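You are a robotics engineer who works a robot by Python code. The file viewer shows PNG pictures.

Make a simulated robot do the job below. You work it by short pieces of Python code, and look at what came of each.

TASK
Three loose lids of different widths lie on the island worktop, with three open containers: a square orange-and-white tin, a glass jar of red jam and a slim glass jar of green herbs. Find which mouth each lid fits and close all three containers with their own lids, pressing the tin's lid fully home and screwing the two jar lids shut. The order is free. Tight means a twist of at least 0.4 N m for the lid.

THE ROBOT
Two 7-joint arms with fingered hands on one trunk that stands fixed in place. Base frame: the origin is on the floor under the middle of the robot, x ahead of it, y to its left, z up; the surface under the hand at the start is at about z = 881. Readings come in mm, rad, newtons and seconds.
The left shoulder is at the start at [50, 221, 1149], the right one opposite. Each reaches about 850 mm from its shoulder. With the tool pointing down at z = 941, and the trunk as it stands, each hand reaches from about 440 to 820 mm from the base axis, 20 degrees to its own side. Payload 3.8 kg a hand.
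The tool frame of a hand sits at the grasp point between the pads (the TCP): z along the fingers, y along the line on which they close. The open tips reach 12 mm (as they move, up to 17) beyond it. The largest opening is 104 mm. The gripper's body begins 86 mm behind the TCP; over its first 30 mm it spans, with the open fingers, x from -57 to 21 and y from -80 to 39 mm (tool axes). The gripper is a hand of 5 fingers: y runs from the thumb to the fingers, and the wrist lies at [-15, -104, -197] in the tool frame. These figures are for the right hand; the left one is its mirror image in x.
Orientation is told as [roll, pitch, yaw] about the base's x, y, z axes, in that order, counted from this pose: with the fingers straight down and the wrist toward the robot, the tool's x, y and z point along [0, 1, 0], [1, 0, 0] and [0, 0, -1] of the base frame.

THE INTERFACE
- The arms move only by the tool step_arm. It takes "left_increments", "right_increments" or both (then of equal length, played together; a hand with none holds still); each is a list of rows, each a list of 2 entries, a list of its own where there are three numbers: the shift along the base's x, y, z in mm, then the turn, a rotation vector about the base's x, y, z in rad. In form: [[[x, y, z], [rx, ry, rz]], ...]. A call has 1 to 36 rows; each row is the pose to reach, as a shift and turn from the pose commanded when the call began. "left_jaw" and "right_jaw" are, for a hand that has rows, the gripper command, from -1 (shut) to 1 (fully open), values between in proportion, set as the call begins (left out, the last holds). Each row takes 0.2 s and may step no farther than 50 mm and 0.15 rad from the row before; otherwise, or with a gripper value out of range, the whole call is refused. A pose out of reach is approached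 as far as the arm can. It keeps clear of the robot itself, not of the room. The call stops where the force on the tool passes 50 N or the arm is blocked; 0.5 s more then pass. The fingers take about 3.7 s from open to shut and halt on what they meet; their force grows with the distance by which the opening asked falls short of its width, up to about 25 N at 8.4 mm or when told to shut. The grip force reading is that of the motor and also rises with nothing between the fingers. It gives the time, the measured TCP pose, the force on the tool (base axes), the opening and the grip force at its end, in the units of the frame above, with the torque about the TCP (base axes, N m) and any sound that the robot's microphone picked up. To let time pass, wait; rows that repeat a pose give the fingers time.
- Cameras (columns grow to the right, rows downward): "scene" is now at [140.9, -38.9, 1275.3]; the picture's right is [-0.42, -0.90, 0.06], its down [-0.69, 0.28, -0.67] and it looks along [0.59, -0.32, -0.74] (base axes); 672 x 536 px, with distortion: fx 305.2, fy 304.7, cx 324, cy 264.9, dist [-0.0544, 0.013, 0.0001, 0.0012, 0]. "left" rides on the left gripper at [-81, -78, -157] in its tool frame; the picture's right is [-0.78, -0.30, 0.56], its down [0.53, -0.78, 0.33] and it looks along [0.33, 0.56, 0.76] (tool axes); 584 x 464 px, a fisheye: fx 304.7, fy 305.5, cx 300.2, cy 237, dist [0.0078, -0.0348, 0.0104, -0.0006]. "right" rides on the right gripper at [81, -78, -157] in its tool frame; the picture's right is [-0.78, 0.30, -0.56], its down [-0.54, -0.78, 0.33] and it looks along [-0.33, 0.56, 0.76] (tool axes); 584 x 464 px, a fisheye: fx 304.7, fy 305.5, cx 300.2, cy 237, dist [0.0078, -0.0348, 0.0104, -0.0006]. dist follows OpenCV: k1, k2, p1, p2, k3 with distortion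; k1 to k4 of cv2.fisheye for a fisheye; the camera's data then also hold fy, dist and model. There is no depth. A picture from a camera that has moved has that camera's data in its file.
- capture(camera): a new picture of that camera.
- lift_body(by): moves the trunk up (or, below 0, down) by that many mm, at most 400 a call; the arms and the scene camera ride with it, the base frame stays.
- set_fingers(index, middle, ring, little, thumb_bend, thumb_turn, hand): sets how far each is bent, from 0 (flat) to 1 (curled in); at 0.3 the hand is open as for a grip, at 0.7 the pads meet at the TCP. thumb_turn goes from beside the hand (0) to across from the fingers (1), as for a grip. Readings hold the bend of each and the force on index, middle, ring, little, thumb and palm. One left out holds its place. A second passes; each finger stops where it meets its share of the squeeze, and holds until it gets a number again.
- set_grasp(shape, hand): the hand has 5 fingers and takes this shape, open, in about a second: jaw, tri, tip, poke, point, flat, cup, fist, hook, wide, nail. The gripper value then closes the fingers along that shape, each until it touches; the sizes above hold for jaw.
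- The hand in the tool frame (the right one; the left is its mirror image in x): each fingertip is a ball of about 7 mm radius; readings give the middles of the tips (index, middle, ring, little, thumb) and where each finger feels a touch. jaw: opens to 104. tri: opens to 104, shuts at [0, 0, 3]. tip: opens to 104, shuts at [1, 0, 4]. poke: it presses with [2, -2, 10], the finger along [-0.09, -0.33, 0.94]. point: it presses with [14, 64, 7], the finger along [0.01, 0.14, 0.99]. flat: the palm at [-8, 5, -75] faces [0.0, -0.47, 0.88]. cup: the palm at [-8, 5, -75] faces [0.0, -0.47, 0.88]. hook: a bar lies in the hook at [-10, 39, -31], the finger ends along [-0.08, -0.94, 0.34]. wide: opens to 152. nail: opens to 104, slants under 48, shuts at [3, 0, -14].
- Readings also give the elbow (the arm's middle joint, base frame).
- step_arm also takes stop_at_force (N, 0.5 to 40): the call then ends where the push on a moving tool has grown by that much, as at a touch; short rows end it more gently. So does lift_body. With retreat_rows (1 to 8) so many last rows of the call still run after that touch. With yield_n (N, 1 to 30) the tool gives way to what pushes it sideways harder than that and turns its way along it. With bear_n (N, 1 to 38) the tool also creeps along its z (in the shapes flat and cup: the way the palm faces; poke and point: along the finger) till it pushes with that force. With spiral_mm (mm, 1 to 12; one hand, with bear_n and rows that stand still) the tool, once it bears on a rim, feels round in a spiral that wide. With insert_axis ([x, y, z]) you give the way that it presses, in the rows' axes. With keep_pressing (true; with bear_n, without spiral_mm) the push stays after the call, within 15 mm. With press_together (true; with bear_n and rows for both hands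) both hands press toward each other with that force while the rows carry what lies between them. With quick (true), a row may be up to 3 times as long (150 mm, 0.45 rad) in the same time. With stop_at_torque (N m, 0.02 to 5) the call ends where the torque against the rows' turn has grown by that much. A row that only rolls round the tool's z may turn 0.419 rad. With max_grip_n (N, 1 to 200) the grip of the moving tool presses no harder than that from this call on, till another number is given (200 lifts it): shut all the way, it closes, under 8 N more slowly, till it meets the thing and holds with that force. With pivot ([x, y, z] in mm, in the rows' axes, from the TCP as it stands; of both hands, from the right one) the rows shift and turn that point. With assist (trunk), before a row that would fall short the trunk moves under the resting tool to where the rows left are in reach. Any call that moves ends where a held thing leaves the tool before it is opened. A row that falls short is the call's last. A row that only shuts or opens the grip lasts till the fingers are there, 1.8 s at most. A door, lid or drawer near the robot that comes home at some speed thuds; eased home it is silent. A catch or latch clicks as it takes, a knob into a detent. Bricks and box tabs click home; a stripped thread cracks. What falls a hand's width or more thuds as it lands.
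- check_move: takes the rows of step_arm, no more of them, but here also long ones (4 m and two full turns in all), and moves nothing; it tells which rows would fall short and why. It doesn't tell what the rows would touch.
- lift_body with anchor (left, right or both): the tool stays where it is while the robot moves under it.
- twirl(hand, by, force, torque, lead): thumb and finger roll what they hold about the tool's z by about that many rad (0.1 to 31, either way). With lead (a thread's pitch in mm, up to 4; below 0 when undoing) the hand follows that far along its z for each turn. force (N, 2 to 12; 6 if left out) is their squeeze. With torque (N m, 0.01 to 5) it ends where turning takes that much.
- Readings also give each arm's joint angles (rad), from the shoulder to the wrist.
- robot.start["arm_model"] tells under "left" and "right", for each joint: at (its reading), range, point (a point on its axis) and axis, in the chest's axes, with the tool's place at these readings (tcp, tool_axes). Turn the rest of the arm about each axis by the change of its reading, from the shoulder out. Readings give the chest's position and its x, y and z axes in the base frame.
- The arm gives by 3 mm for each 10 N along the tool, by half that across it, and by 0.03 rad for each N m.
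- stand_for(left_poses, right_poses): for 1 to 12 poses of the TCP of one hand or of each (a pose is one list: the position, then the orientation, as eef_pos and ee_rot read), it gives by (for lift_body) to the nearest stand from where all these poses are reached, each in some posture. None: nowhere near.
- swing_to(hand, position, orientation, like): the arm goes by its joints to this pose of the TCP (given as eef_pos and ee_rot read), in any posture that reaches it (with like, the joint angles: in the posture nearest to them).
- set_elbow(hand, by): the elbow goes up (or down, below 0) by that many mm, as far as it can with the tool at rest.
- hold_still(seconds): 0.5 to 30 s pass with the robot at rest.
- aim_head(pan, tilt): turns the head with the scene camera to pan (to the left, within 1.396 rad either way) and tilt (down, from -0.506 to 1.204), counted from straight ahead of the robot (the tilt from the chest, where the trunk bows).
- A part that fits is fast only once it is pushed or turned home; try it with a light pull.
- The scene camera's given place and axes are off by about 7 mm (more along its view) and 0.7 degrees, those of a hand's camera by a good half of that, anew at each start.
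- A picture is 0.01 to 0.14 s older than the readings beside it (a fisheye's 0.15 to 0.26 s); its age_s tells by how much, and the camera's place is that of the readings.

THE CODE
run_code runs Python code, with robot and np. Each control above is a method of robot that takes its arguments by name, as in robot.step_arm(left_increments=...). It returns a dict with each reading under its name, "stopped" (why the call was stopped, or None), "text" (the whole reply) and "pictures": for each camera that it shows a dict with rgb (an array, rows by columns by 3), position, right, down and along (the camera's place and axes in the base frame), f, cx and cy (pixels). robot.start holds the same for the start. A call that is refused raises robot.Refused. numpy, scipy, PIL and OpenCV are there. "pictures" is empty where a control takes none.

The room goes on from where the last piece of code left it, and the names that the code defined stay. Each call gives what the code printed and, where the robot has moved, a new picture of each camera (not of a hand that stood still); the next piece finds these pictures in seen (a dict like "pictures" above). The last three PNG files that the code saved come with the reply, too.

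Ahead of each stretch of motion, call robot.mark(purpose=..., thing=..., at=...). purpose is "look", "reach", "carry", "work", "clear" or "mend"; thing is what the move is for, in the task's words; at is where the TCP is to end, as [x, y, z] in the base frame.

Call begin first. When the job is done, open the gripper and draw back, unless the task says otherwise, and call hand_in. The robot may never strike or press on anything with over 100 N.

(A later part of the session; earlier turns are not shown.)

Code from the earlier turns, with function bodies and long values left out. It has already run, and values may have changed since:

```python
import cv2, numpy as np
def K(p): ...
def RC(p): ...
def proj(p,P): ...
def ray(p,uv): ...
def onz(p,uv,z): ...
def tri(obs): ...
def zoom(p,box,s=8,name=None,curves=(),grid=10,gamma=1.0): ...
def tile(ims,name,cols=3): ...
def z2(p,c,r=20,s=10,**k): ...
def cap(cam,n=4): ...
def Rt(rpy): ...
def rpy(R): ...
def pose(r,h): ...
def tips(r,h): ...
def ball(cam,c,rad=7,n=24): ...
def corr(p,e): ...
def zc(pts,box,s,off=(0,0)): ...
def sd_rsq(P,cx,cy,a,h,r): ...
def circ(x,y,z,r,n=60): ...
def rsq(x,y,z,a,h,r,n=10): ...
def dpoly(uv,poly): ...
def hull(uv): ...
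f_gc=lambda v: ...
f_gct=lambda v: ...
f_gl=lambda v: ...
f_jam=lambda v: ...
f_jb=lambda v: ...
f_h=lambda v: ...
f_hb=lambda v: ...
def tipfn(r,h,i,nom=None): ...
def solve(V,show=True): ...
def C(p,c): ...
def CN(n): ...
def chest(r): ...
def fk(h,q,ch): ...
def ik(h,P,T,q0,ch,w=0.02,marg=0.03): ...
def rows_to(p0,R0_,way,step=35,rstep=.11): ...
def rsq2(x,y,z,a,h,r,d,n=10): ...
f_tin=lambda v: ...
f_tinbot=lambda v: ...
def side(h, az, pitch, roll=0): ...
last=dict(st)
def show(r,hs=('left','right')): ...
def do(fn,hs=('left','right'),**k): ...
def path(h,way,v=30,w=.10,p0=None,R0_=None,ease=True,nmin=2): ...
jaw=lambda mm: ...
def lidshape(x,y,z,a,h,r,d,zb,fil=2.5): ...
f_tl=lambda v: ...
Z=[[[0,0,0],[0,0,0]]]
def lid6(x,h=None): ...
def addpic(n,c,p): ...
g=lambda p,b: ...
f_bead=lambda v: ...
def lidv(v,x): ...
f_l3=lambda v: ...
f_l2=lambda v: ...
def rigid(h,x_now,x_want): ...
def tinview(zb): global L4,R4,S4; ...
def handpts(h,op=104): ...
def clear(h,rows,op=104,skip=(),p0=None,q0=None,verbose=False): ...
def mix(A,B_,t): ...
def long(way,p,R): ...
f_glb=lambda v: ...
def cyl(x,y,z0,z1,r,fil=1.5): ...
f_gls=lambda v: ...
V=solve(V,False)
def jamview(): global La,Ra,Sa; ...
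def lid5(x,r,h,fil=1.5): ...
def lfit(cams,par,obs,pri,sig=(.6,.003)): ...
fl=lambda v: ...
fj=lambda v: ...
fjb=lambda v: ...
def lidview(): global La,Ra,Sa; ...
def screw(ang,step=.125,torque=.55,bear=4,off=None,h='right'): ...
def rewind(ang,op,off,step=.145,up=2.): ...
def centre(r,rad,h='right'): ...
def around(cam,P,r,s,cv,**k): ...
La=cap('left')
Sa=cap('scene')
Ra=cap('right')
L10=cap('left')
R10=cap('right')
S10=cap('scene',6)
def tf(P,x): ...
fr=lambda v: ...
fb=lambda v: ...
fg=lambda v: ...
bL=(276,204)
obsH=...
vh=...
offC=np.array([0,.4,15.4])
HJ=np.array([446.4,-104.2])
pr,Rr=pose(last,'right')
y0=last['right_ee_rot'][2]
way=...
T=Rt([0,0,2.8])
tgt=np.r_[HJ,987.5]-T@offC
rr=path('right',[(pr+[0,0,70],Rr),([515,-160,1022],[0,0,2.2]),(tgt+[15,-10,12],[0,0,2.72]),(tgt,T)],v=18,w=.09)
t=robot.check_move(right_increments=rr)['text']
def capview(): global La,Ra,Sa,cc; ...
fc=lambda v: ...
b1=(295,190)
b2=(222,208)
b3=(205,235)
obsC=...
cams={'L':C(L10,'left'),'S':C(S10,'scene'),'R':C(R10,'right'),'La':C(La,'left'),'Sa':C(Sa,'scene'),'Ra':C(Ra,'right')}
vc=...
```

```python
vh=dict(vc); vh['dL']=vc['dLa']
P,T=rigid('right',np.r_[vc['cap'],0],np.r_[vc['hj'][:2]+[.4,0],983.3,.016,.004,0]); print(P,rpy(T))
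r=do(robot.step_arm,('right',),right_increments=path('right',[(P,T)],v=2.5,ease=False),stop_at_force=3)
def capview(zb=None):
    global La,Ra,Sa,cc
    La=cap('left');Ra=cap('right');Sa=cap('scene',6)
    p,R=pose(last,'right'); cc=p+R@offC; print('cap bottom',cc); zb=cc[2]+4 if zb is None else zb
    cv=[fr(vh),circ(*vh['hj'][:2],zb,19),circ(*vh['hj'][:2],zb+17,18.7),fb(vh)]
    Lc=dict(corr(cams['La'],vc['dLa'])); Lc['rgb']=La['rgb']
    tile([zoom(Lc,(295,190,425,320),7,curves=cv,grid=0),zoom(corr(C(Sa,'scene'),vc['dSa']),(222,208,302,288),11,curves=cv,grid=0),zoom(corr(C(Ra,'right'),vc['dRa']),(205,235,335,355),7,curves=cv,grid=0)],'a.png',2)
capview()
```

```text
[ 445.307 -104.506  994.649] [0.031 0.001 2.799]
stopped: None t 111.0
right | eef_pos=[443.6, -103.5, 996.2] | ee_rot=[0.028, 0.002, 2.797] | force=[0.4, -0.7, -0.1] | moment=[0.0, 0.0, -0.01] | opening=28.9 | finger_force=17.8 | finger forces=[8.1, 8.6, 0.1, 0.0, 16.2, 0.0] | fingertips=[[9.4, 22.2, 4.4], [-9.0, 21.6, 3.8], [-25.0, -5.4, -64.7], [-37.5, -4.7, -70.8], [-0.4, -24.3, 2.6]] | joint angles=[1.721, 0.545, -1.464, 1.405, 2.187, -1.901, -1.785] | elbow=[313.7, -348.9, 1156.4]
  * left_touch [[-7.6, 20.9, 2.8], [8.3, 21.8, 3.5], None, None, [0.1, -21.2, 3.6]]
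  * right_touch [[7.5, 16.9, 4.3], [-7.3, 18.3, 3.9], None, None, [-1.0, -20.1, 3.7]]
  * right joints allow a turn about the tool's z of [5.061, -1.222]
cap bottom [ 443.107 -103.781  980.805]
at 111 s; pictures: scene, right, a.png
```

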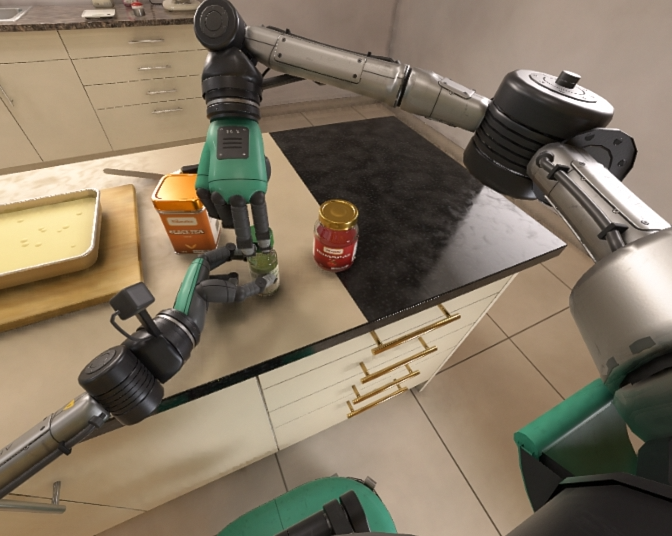

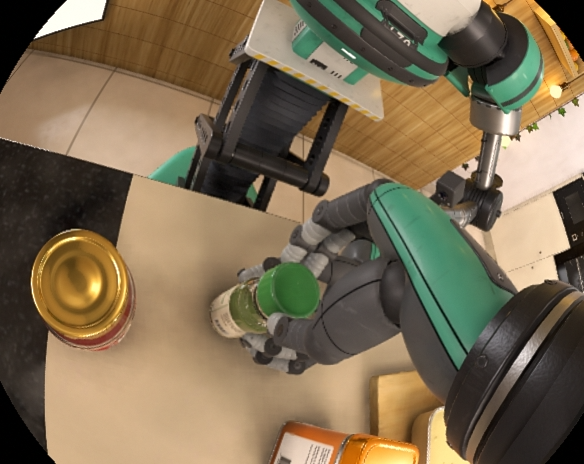

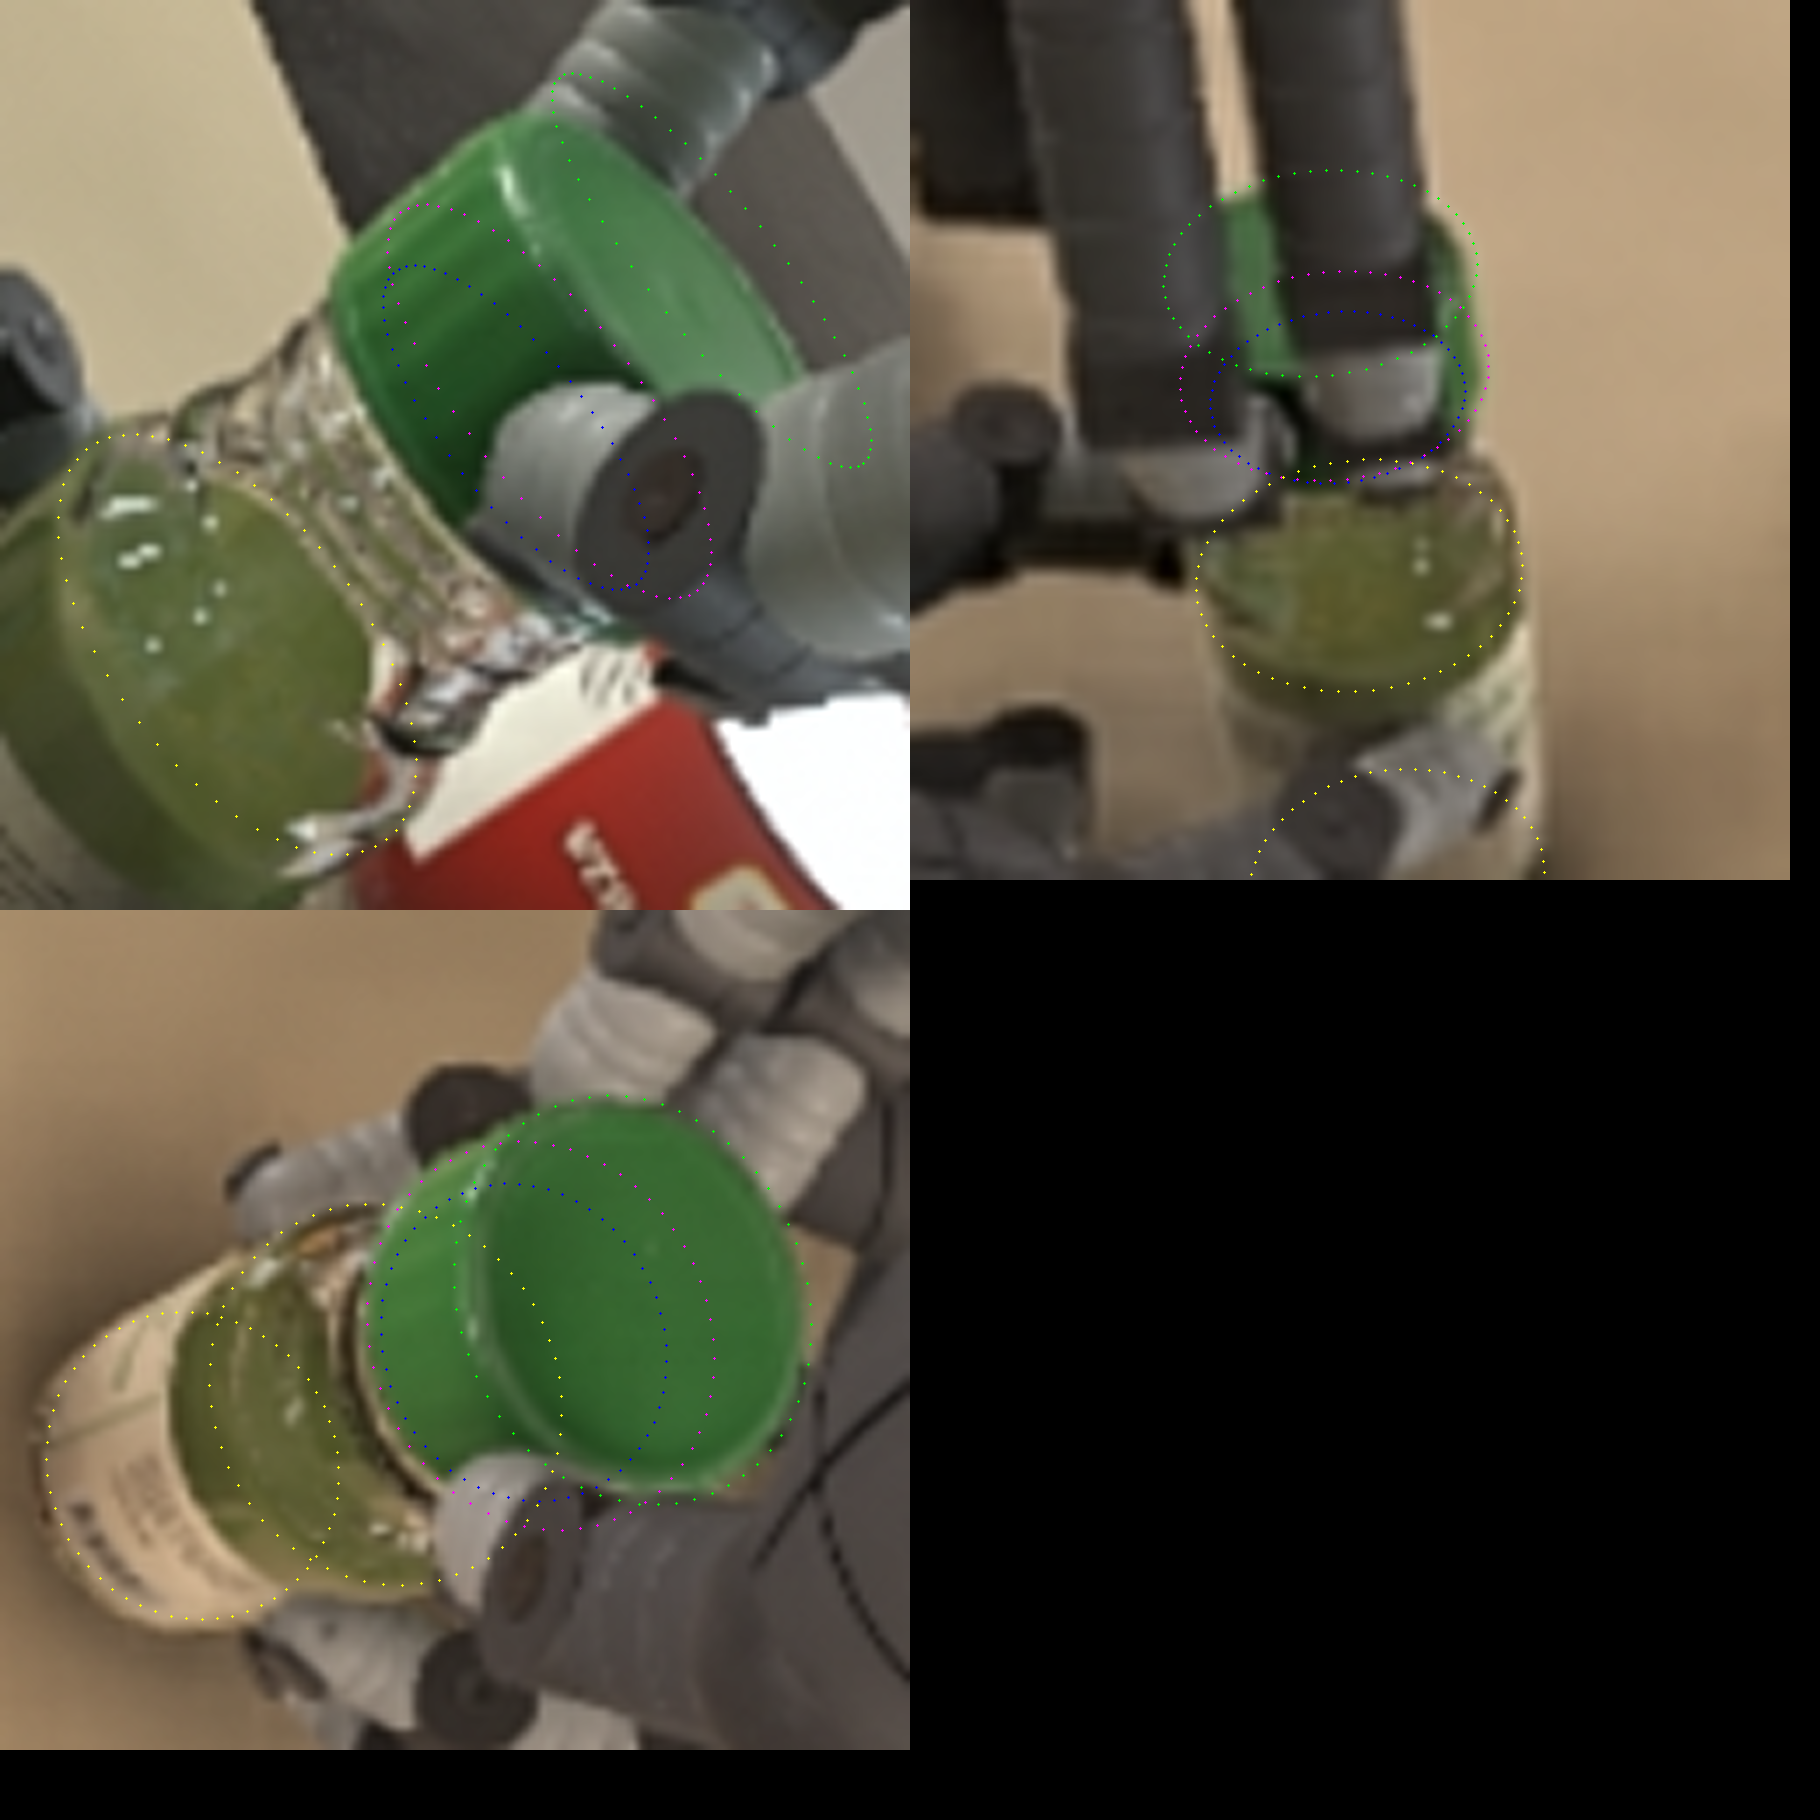

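```python
Lb=cap('left'); print(np.abs(Lb['rgb'].astype(float)-La['rgb'])[190:320,295:425].mean(), Lb['age_s'],La['age_s'])
obsD=obsH+[('La',fc,zc([(329,295),(338,255),(372,220),(435,168),(490,125),(530,113),(580,125),(650,178),(720,255),(795,365),(345,345),(380,420),(425,490),(520,600),(600,640)],b1,7),.6),
('La',fr,zc([(518,195),(535,172),(575,172),(620,200),(690,275),(750,360),(780,430),(772,472)],bL,7),.7),
('La',fb,zc([(0,548),(100,458),(190,375),(380,820),(450,785)],bL,7),.7),
('Sa',fc,zc([(1225,203),(1255,192),(1430,212),(1462,252),(1476,330),(1480,395),(1455,448),(1300,488)],b2,11,(910,0)),.6),
('Sa',fb,zc([(1182,560),(1210,675),(1228,755),(1520,535),(1533,650),(1542,800)],b2,11,(910,0)),.6),
('Ra',fc,zc([(364,1330),(378,1245),(430,1175),(520,1122),(600,1101),(680,1118),(760,1190),(805,1310),(790,1420),(740,1480),(660,1496),(385,1415),(430,1470)],b3,7,(0,910)),.5),
('Ra',fb,zc([(225,1250),(140,1305),(70,1360),(35,1450),(60,1550),(120,1612),(190,1630),(265,1618),(390,1603),(350,1205)],b3,7,(0,910)),.7)]
cams2={'L':C(L10,'left'),'S':C(S10,'scene'),'R':C(R10,'right'),'La':C(La,'left'),'Sa':C(Sa,'scene'),'Ra':C(Ra,'right')}
vd=lfit(cams2,{'hj':vh['hj'],'hr':vh['hr'],'g':vh['g'],'cap':np.r_[cc+[2,0,0],0,0]},obsD,[lambda v:(v['g']-V['gc'])/[1,1,.8,.3],lambda v:(v['hj'][2]-981.7)/1.,lambda v:v['hj'][3:]/.02,lambda v:v['cap'][3:]/.05],sig=(1.2,.004))
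```

```text
0.8685207100591716 0.232 0.232
hj [ 446.497 -105.105  981.518    0.006    0.004] +- [0.764 0.865 0.591 0.007 0.006]
hr [15.767 21.438] +- [0.194 0.132]
g [ 560.283 -229.219  898.621   19.108] +- [0.725 0.829 0.424 0.13 ]
cap [ 445.515 -103.116  980.98    -0.009   -0.026] +- [0.768 0.839 0.642 0.016 0.018]
dL [ 0.749  0.163 -1.156 -0.     0.002  0.   ] +- [0.887 0.766 1.219 0.003 0.004 0.004]
dS [ 0.276 -0.167 -0.514 -0.     0.002 -0.001] +- [1.059 1.031 1.216 0.003 0.003 0.004]
dR [ 0.22   0.511  1.777 -0.006  0.002 -0.001] +- [0.803 1.021 0.986 0.004 0.003 0.003]
dLa [ 0.971  0.026 -0.112 -0.     0.001  0.001] +- [0.871 0.745 0.985 0.003 0.004 0.004]
dSa [ 0.05  -0.495  0.094  0.003  0.001 -0.   ] +- [1.027 1.09  1.176 0.003 0.003 0.004]
dRa [ 0.394  0.098  0.77  -0.     0.002 -0.001] +- [0.878 0.869 1.049 0.003 0.003 0.004]
[0.5, 0.7, 0.4, 0.6, 1.0, 0.7, 0.6, 0.9, 0.6, 0.9, 0.6, 0.8, 1.2, 0.9, 0.7, 0.2, 0.3, 0.4, 0.5, 0.3, 0.9, 0.4, 0.4, 0.3]
at 111 s; pictures: none, as the robot has not moved
```

```python
rows=[[[.6,-1.0,0],[0,0,0]]]+[[[.6,-1.0,-z],[0,0,0]] for z in np.arange(1,18,1.5)]
r=do(robot.step_arm,right_increments=rows,stop_at_force=3)
vc=vd; cams=cams2; vh=dict(vd)
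p,R=pose(last,'right'); capview((p+R@offC)[2])
```

```text
stopped: stopped in row 12 (right hand): the force on the tool changed by as much as was asked; the commanded pose now lies on the row's line, as far along as the tool got t 113.8
left | eef_pos=[446.3, -100.5, 927.8] | ee_rot=[-1.349, 0.005, 0.126] | force=[-0.3, -0.3, 1.3] | moment=[-0.02, -0.02, 0.06] | opening=32.8 | finger_force=24.8 | finger forces=[12.8, 10.8, 0.0, 0.1, 23.2, 0.0] | fingertips=[[-8.9, 25.0, 4.6], [7.4, 26.7, 3.0], [25.2, -3.6, -66.7], [37.0, -6.5, -70.9], [-0.1, -25.7, 2.8]] | joint angles=[0.705, 0.679, -1.185, 2.108, -0.255, -0.522, 2.492] | elbow=[191.2, 381.4, 950.0]
right | eef_pos=[445.9, -103.4, 984.0] | ee_rot=[0.027, 0.003, 2.796] | force=[0.7, 0.3, 0.7] | moment=[0.0, -0.04, -0.03] | opening=28.5 | finger_force=22.1 | finger forces=[10.5, 11.1, 0.0, 0.0, 21.6, 0.0] | fingertips=[[8.6, 20.4, 4.1], [-8.7, 22.2, 4.4], [-25.0, -3.6, -64.7], [-37.5, -4.7, -70.8], [-0.4, -24.3, 2.6]] | joint angles=[1.7, 0.546, -1.466, 1.405, 2.166, -1.888, -1.798] | elbow=[314.0, -347.3, 1148.7]
  * left_touch [[-8.4, 20.2, 2.4], [9.2, 21.5, 1.9], None, None, [0.5, -20.9, 3.8]]
  * right_touch [[8.1, 17.5, 3.4], [-7.7, 18.2, 3.2], None, None, [-0.6, -20.7, 3.5]]
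  * right joints allow a turn about the tool's z of [5.061, -1.222]
  * stopped in row 12 (right hand) the force on the tool changed by as much as was asked; the commanded pose now lies on the row's line, as far along as the tool got
cap bottom [ 445.426 -103.671  968.604]
at 114 s; pictures: scene, right, a.png
```

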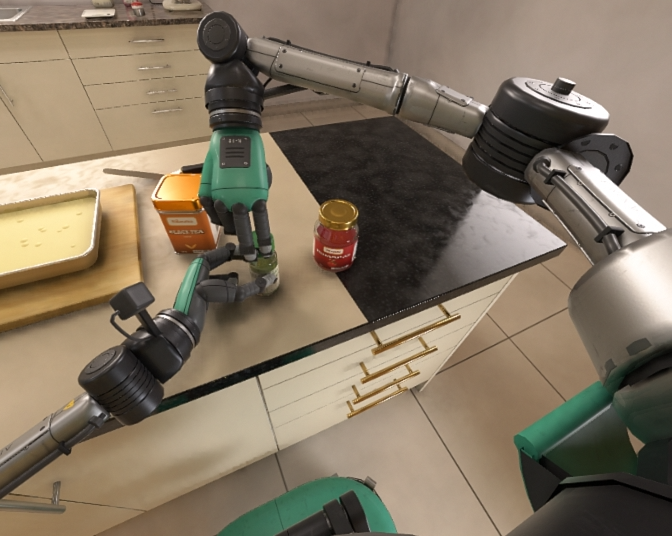

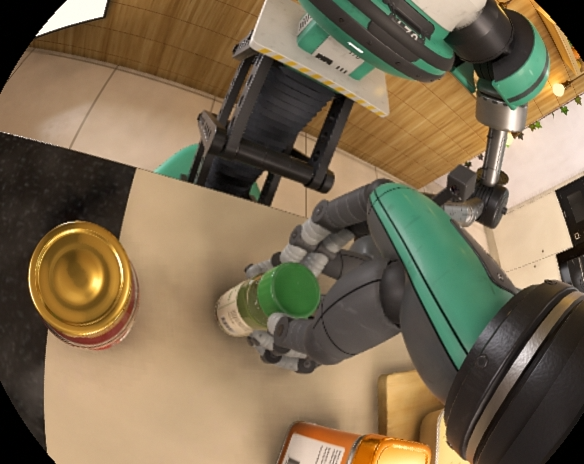

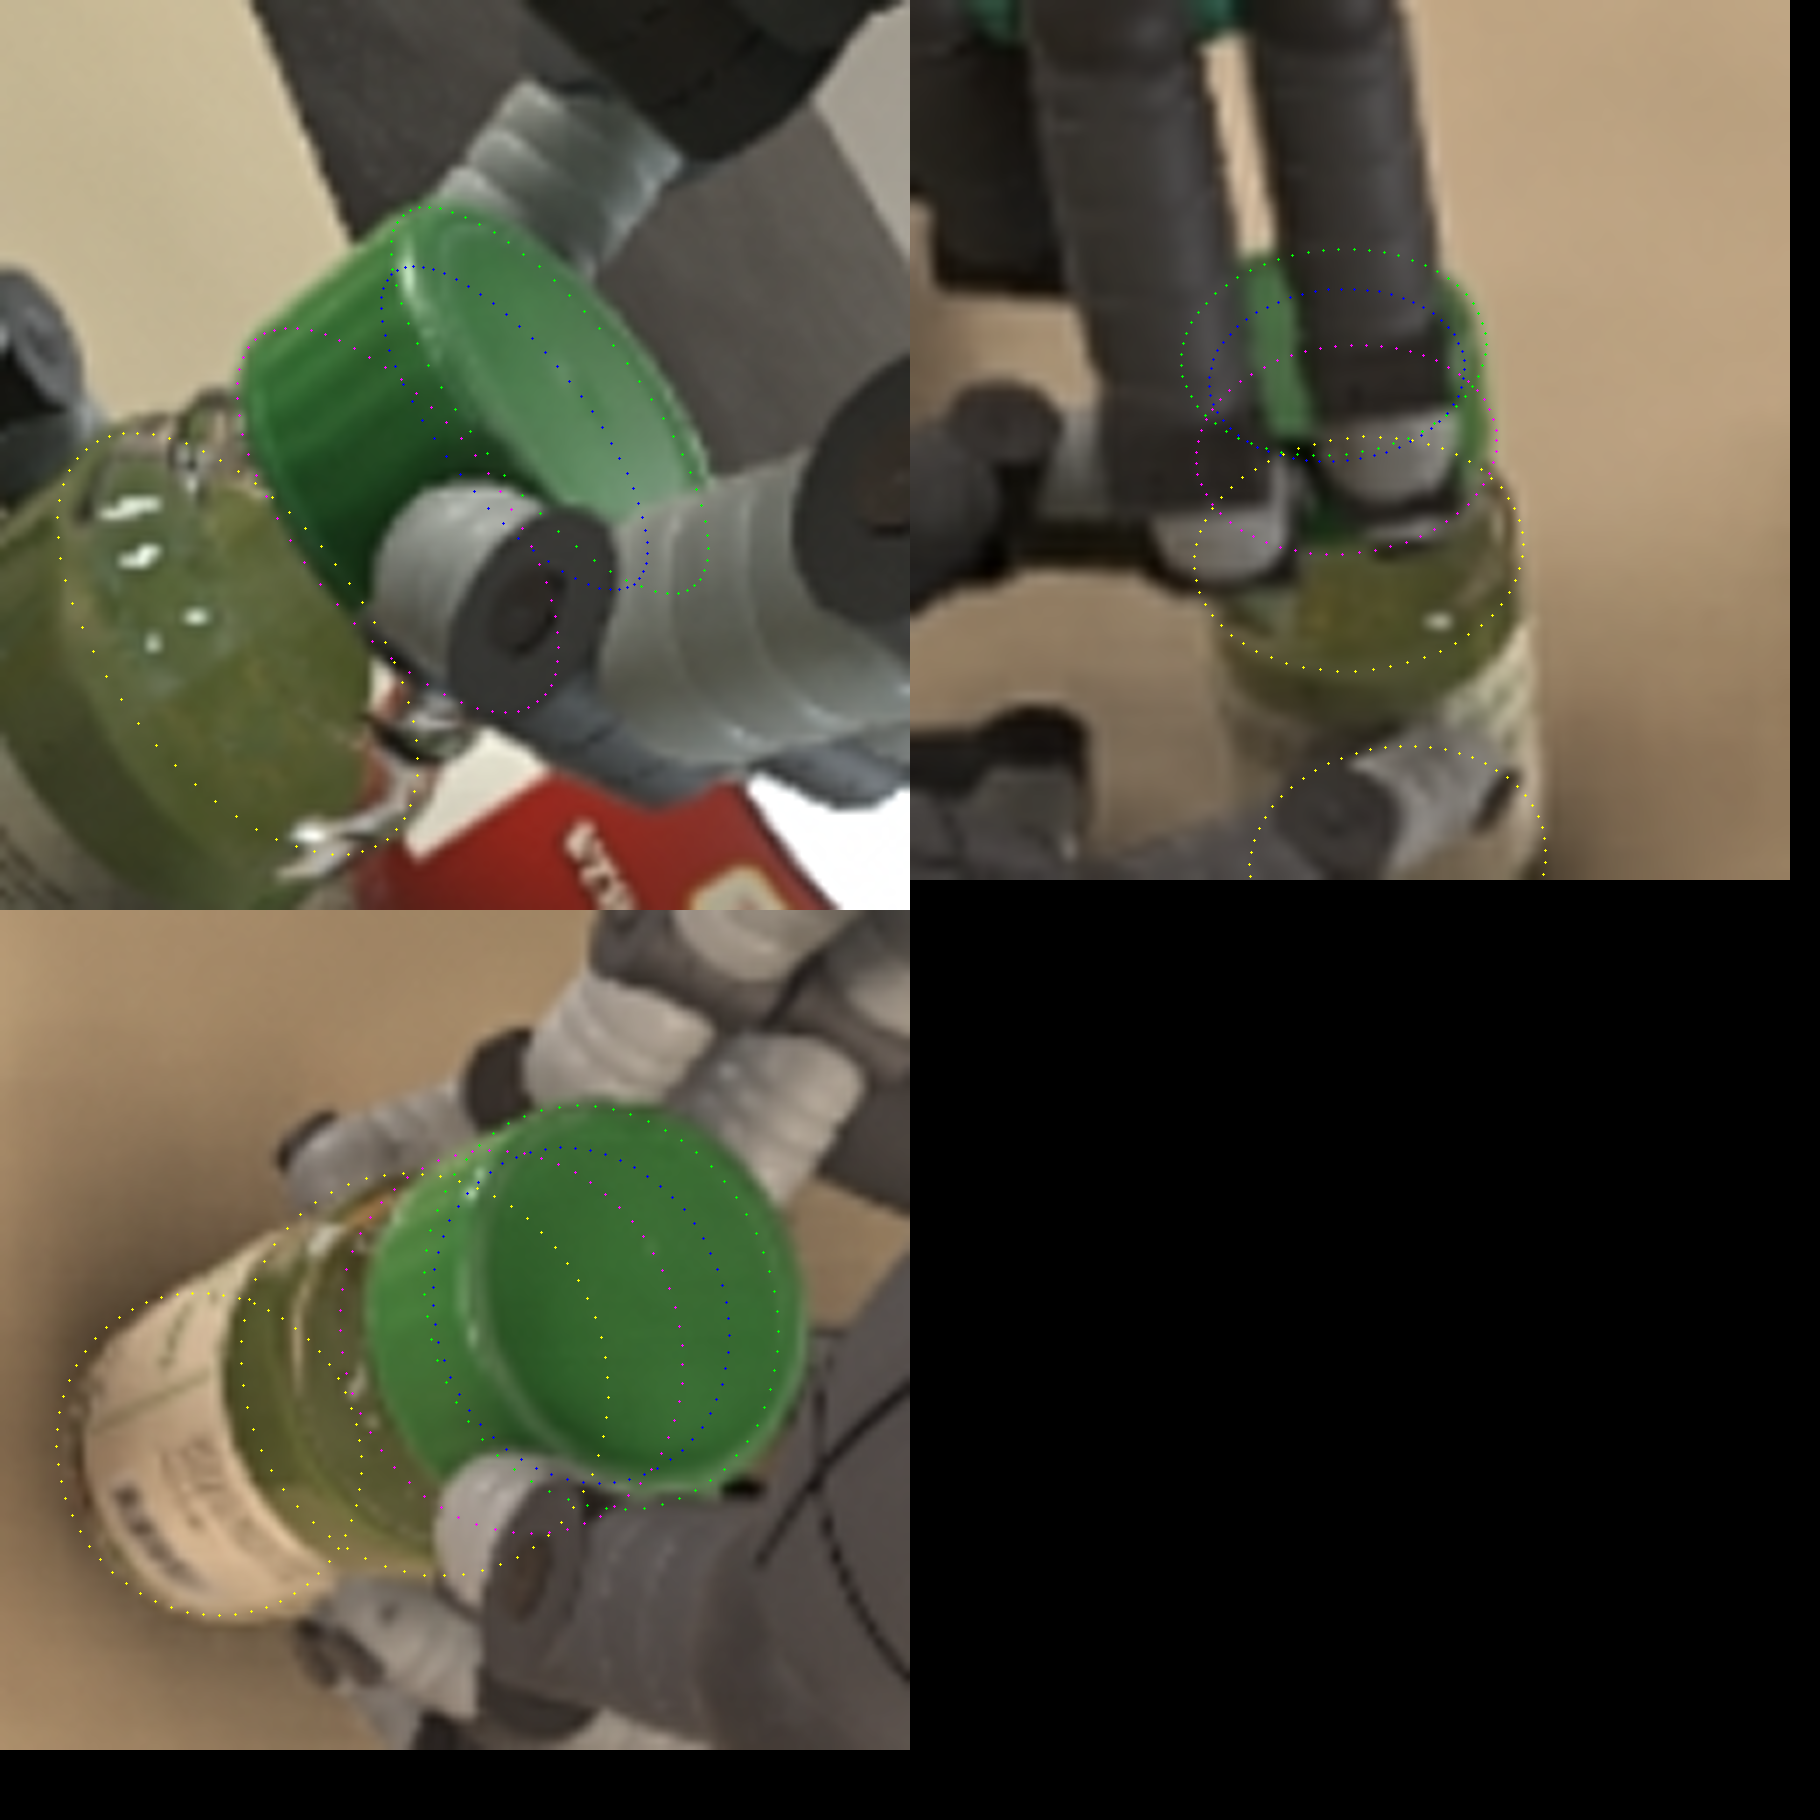

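```python
robot.mark(purpose='work',thing="the herb jar's green cap",at=[446,-103,981])
Lstart=La; offP=np.array([0,-.2,4.]); p,R=pose(last,'right')
rows=Z*3+[[[0,0,0],[0,0,-3.9*i/31]] for i in range(1,32)]
r=do(robot.step_arm,right_increments=rows,pivot=(R@offP).tolist(),bear_n=4,stop_at_torque=.5)
p,R=pose(last,'right'); capview((p+R@offC)[2])
```

```text
stopped: None t 121.1
left | eef_pos=[445.5, -101.0, 928.0] | ee_rot=[-1.349, 0.006, 0.126] | force=[-1.9, -2.0, -0.1] | moment=[0.01, -0.01, -0.05] | opening=32.4 | finger_force=24.9 | finger forces=[12.2, 10.7, 0.1, 0.2, 23.9, 0.0] | fingertips=[[-10.1, 22.9, 3.8], [9.7, 25.8, 3.4], [25.2, -3.6, -66.7], [37.0, -6.5, -70.9], [-0.1, -25.7, 2.8]] | joint angles=[0.707, 0.679, -1.185, 2.108, -0.255, -0.52, 2.492] | elbow=[191.2, 381.4, 950.0]
right | eef_pos=[445.6, -104.7, 981.9] | ee_rot=[0.036, -0.001, -1.108] | force=[0.5, 1.3, 4.2] | moment=[-0.01, 0.01, 0.02] | opening=28.5 | finger_force=24.6 | finger forces=[12.0, 11.3, 0.1, 0.0, 23.9, 0.0] | fingertips=[[8.4, 20.1, 4.0], [-9.9, 21.5, 3.6], [-25.0, -3.6, -64.7], [-37.5, -4.7, -70.8], [0.9, -24.1, 3.5]] | joint angles=[1.878, 0.531, -1.655, 1.997, 1.3, -2.032, 2.492] | elbow=[313.0, -343.3, 1192.0]
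  * left_touch [[-10.7, 20.2, 3.0], [9.5, 21.2, 4.2], None, None, [-0.2, -21.8, 4.2]]
  * right_touch [[6.7, 16.9, 4.0], [-9.1, 17.0, 3.7], None, None, [-0.3, -20.0, 2.5]]
  * right joints allow a turn about the tool's z of [1.047, -5.236]
cap bottom [ 446.281 -104.824  966.51 ]
at 121 s; pictures: scene, right, a.png
```

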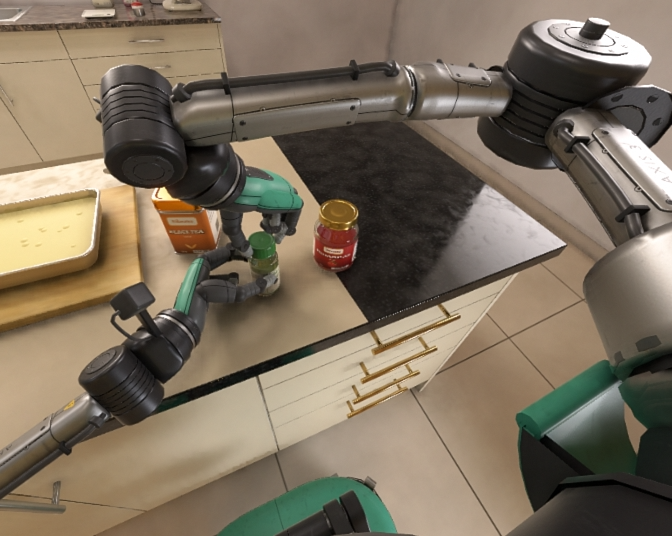

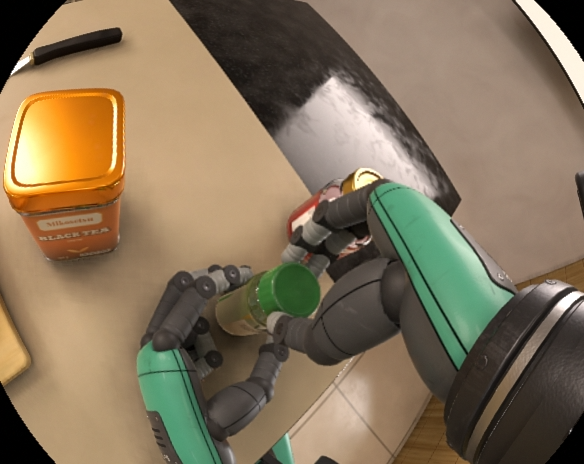

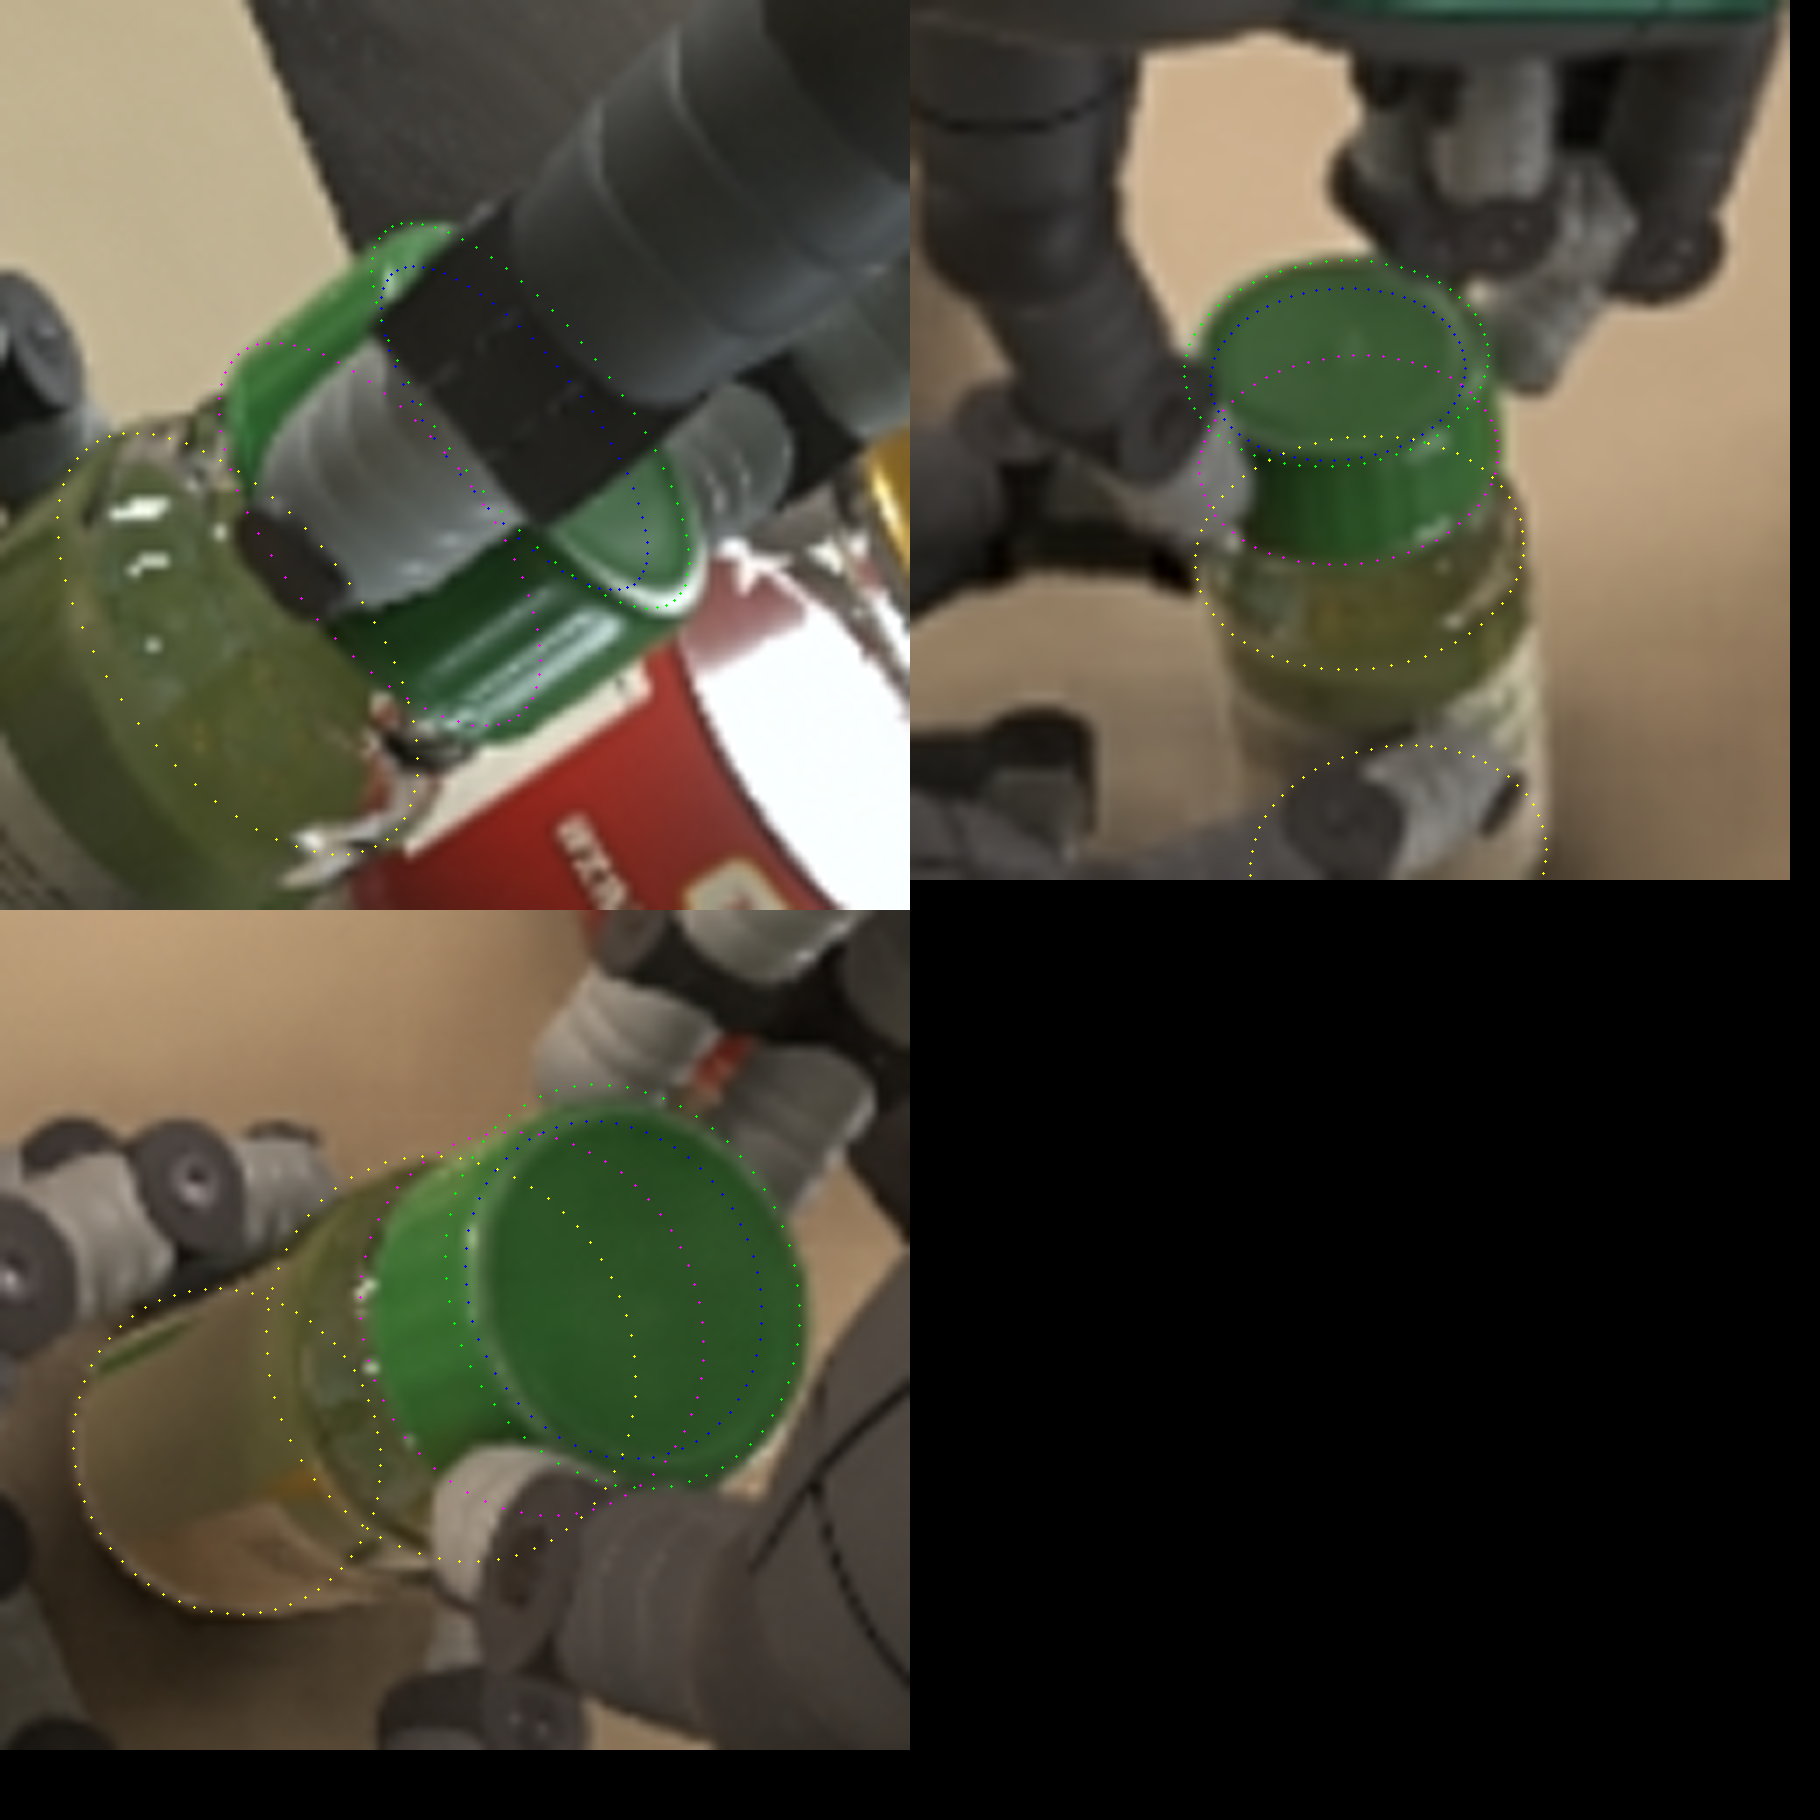

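```python
p,R=pose(last,'right')
rows=Z+path('right',[(p+[.3,.3,-1.5],[0,0,1.1])],w=.14,ease=False)
r=do(robot.step_arm,right_increments=rows,right_jaw=jaw(54))
capview(966.5)
```

```text
stopped: None t 126.7
left | eef_pos=[446.0, -101.0, 928.2] | ee_rot=[-1.351, 0.007, 0.126] | force=[0.2, -0.4, 0.0] | moment=[-0.01, 0.04, 0.03] | opening=32.1 | finger_force=24.9 | finger forces=[12.2, 11.0, 0.1, 0.0, 23.2, 0.0] | fingertips=[[-8.1, 24.2, 3.6], [8.6, 24.6, 3.6], [25.2, -3.6, -66.7], [37.0, -6.5, -70.9], [-0.1, -25.7, 2.8]] | joint angles=[0.705, 0.679, -1.185, 2.107, -0.255, -0.52, 2.492] | elbow=[189.6, 382.0, 951.8]
right | eef_pos=[445.4, -104.9, 980.4] | ee_rot=[-0.007, -0.003, 1.106] | force=[0.0, -0.1, -0.1] | moment=[0.0, -0.03, 0.05] | opening=53.3 | finger_force=0.2 | finger forces=[0.1, 0.0, 0.0, 0.0, 0.0, 0.0] | fingertips=[[8.0, 33.9, 3.9], [-8.9, 34.2, 4.3], [-25.0, -7.5, -56.5], [-36.4, -7.8, -62.7], [-0.7, -34.7, 2.7]] | joint angles=[1.927, 1.082, -1.733, 2.094, 1.744, -0.902, -0.129] | elbow=[209.3, -464.2, 1179.4]
  * left_touch [[-9.2, 20.1, 3.3], [8.8, 21.3, 3.5], None, None, [0.1, -21.9, 4.0]]
  * right joints allow a turn about the tool's z of [3.316, -2.967]
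cap bottom [ 445.696 -104.549  965.002]
at 127 s; pictures: scene, right, a.png
```

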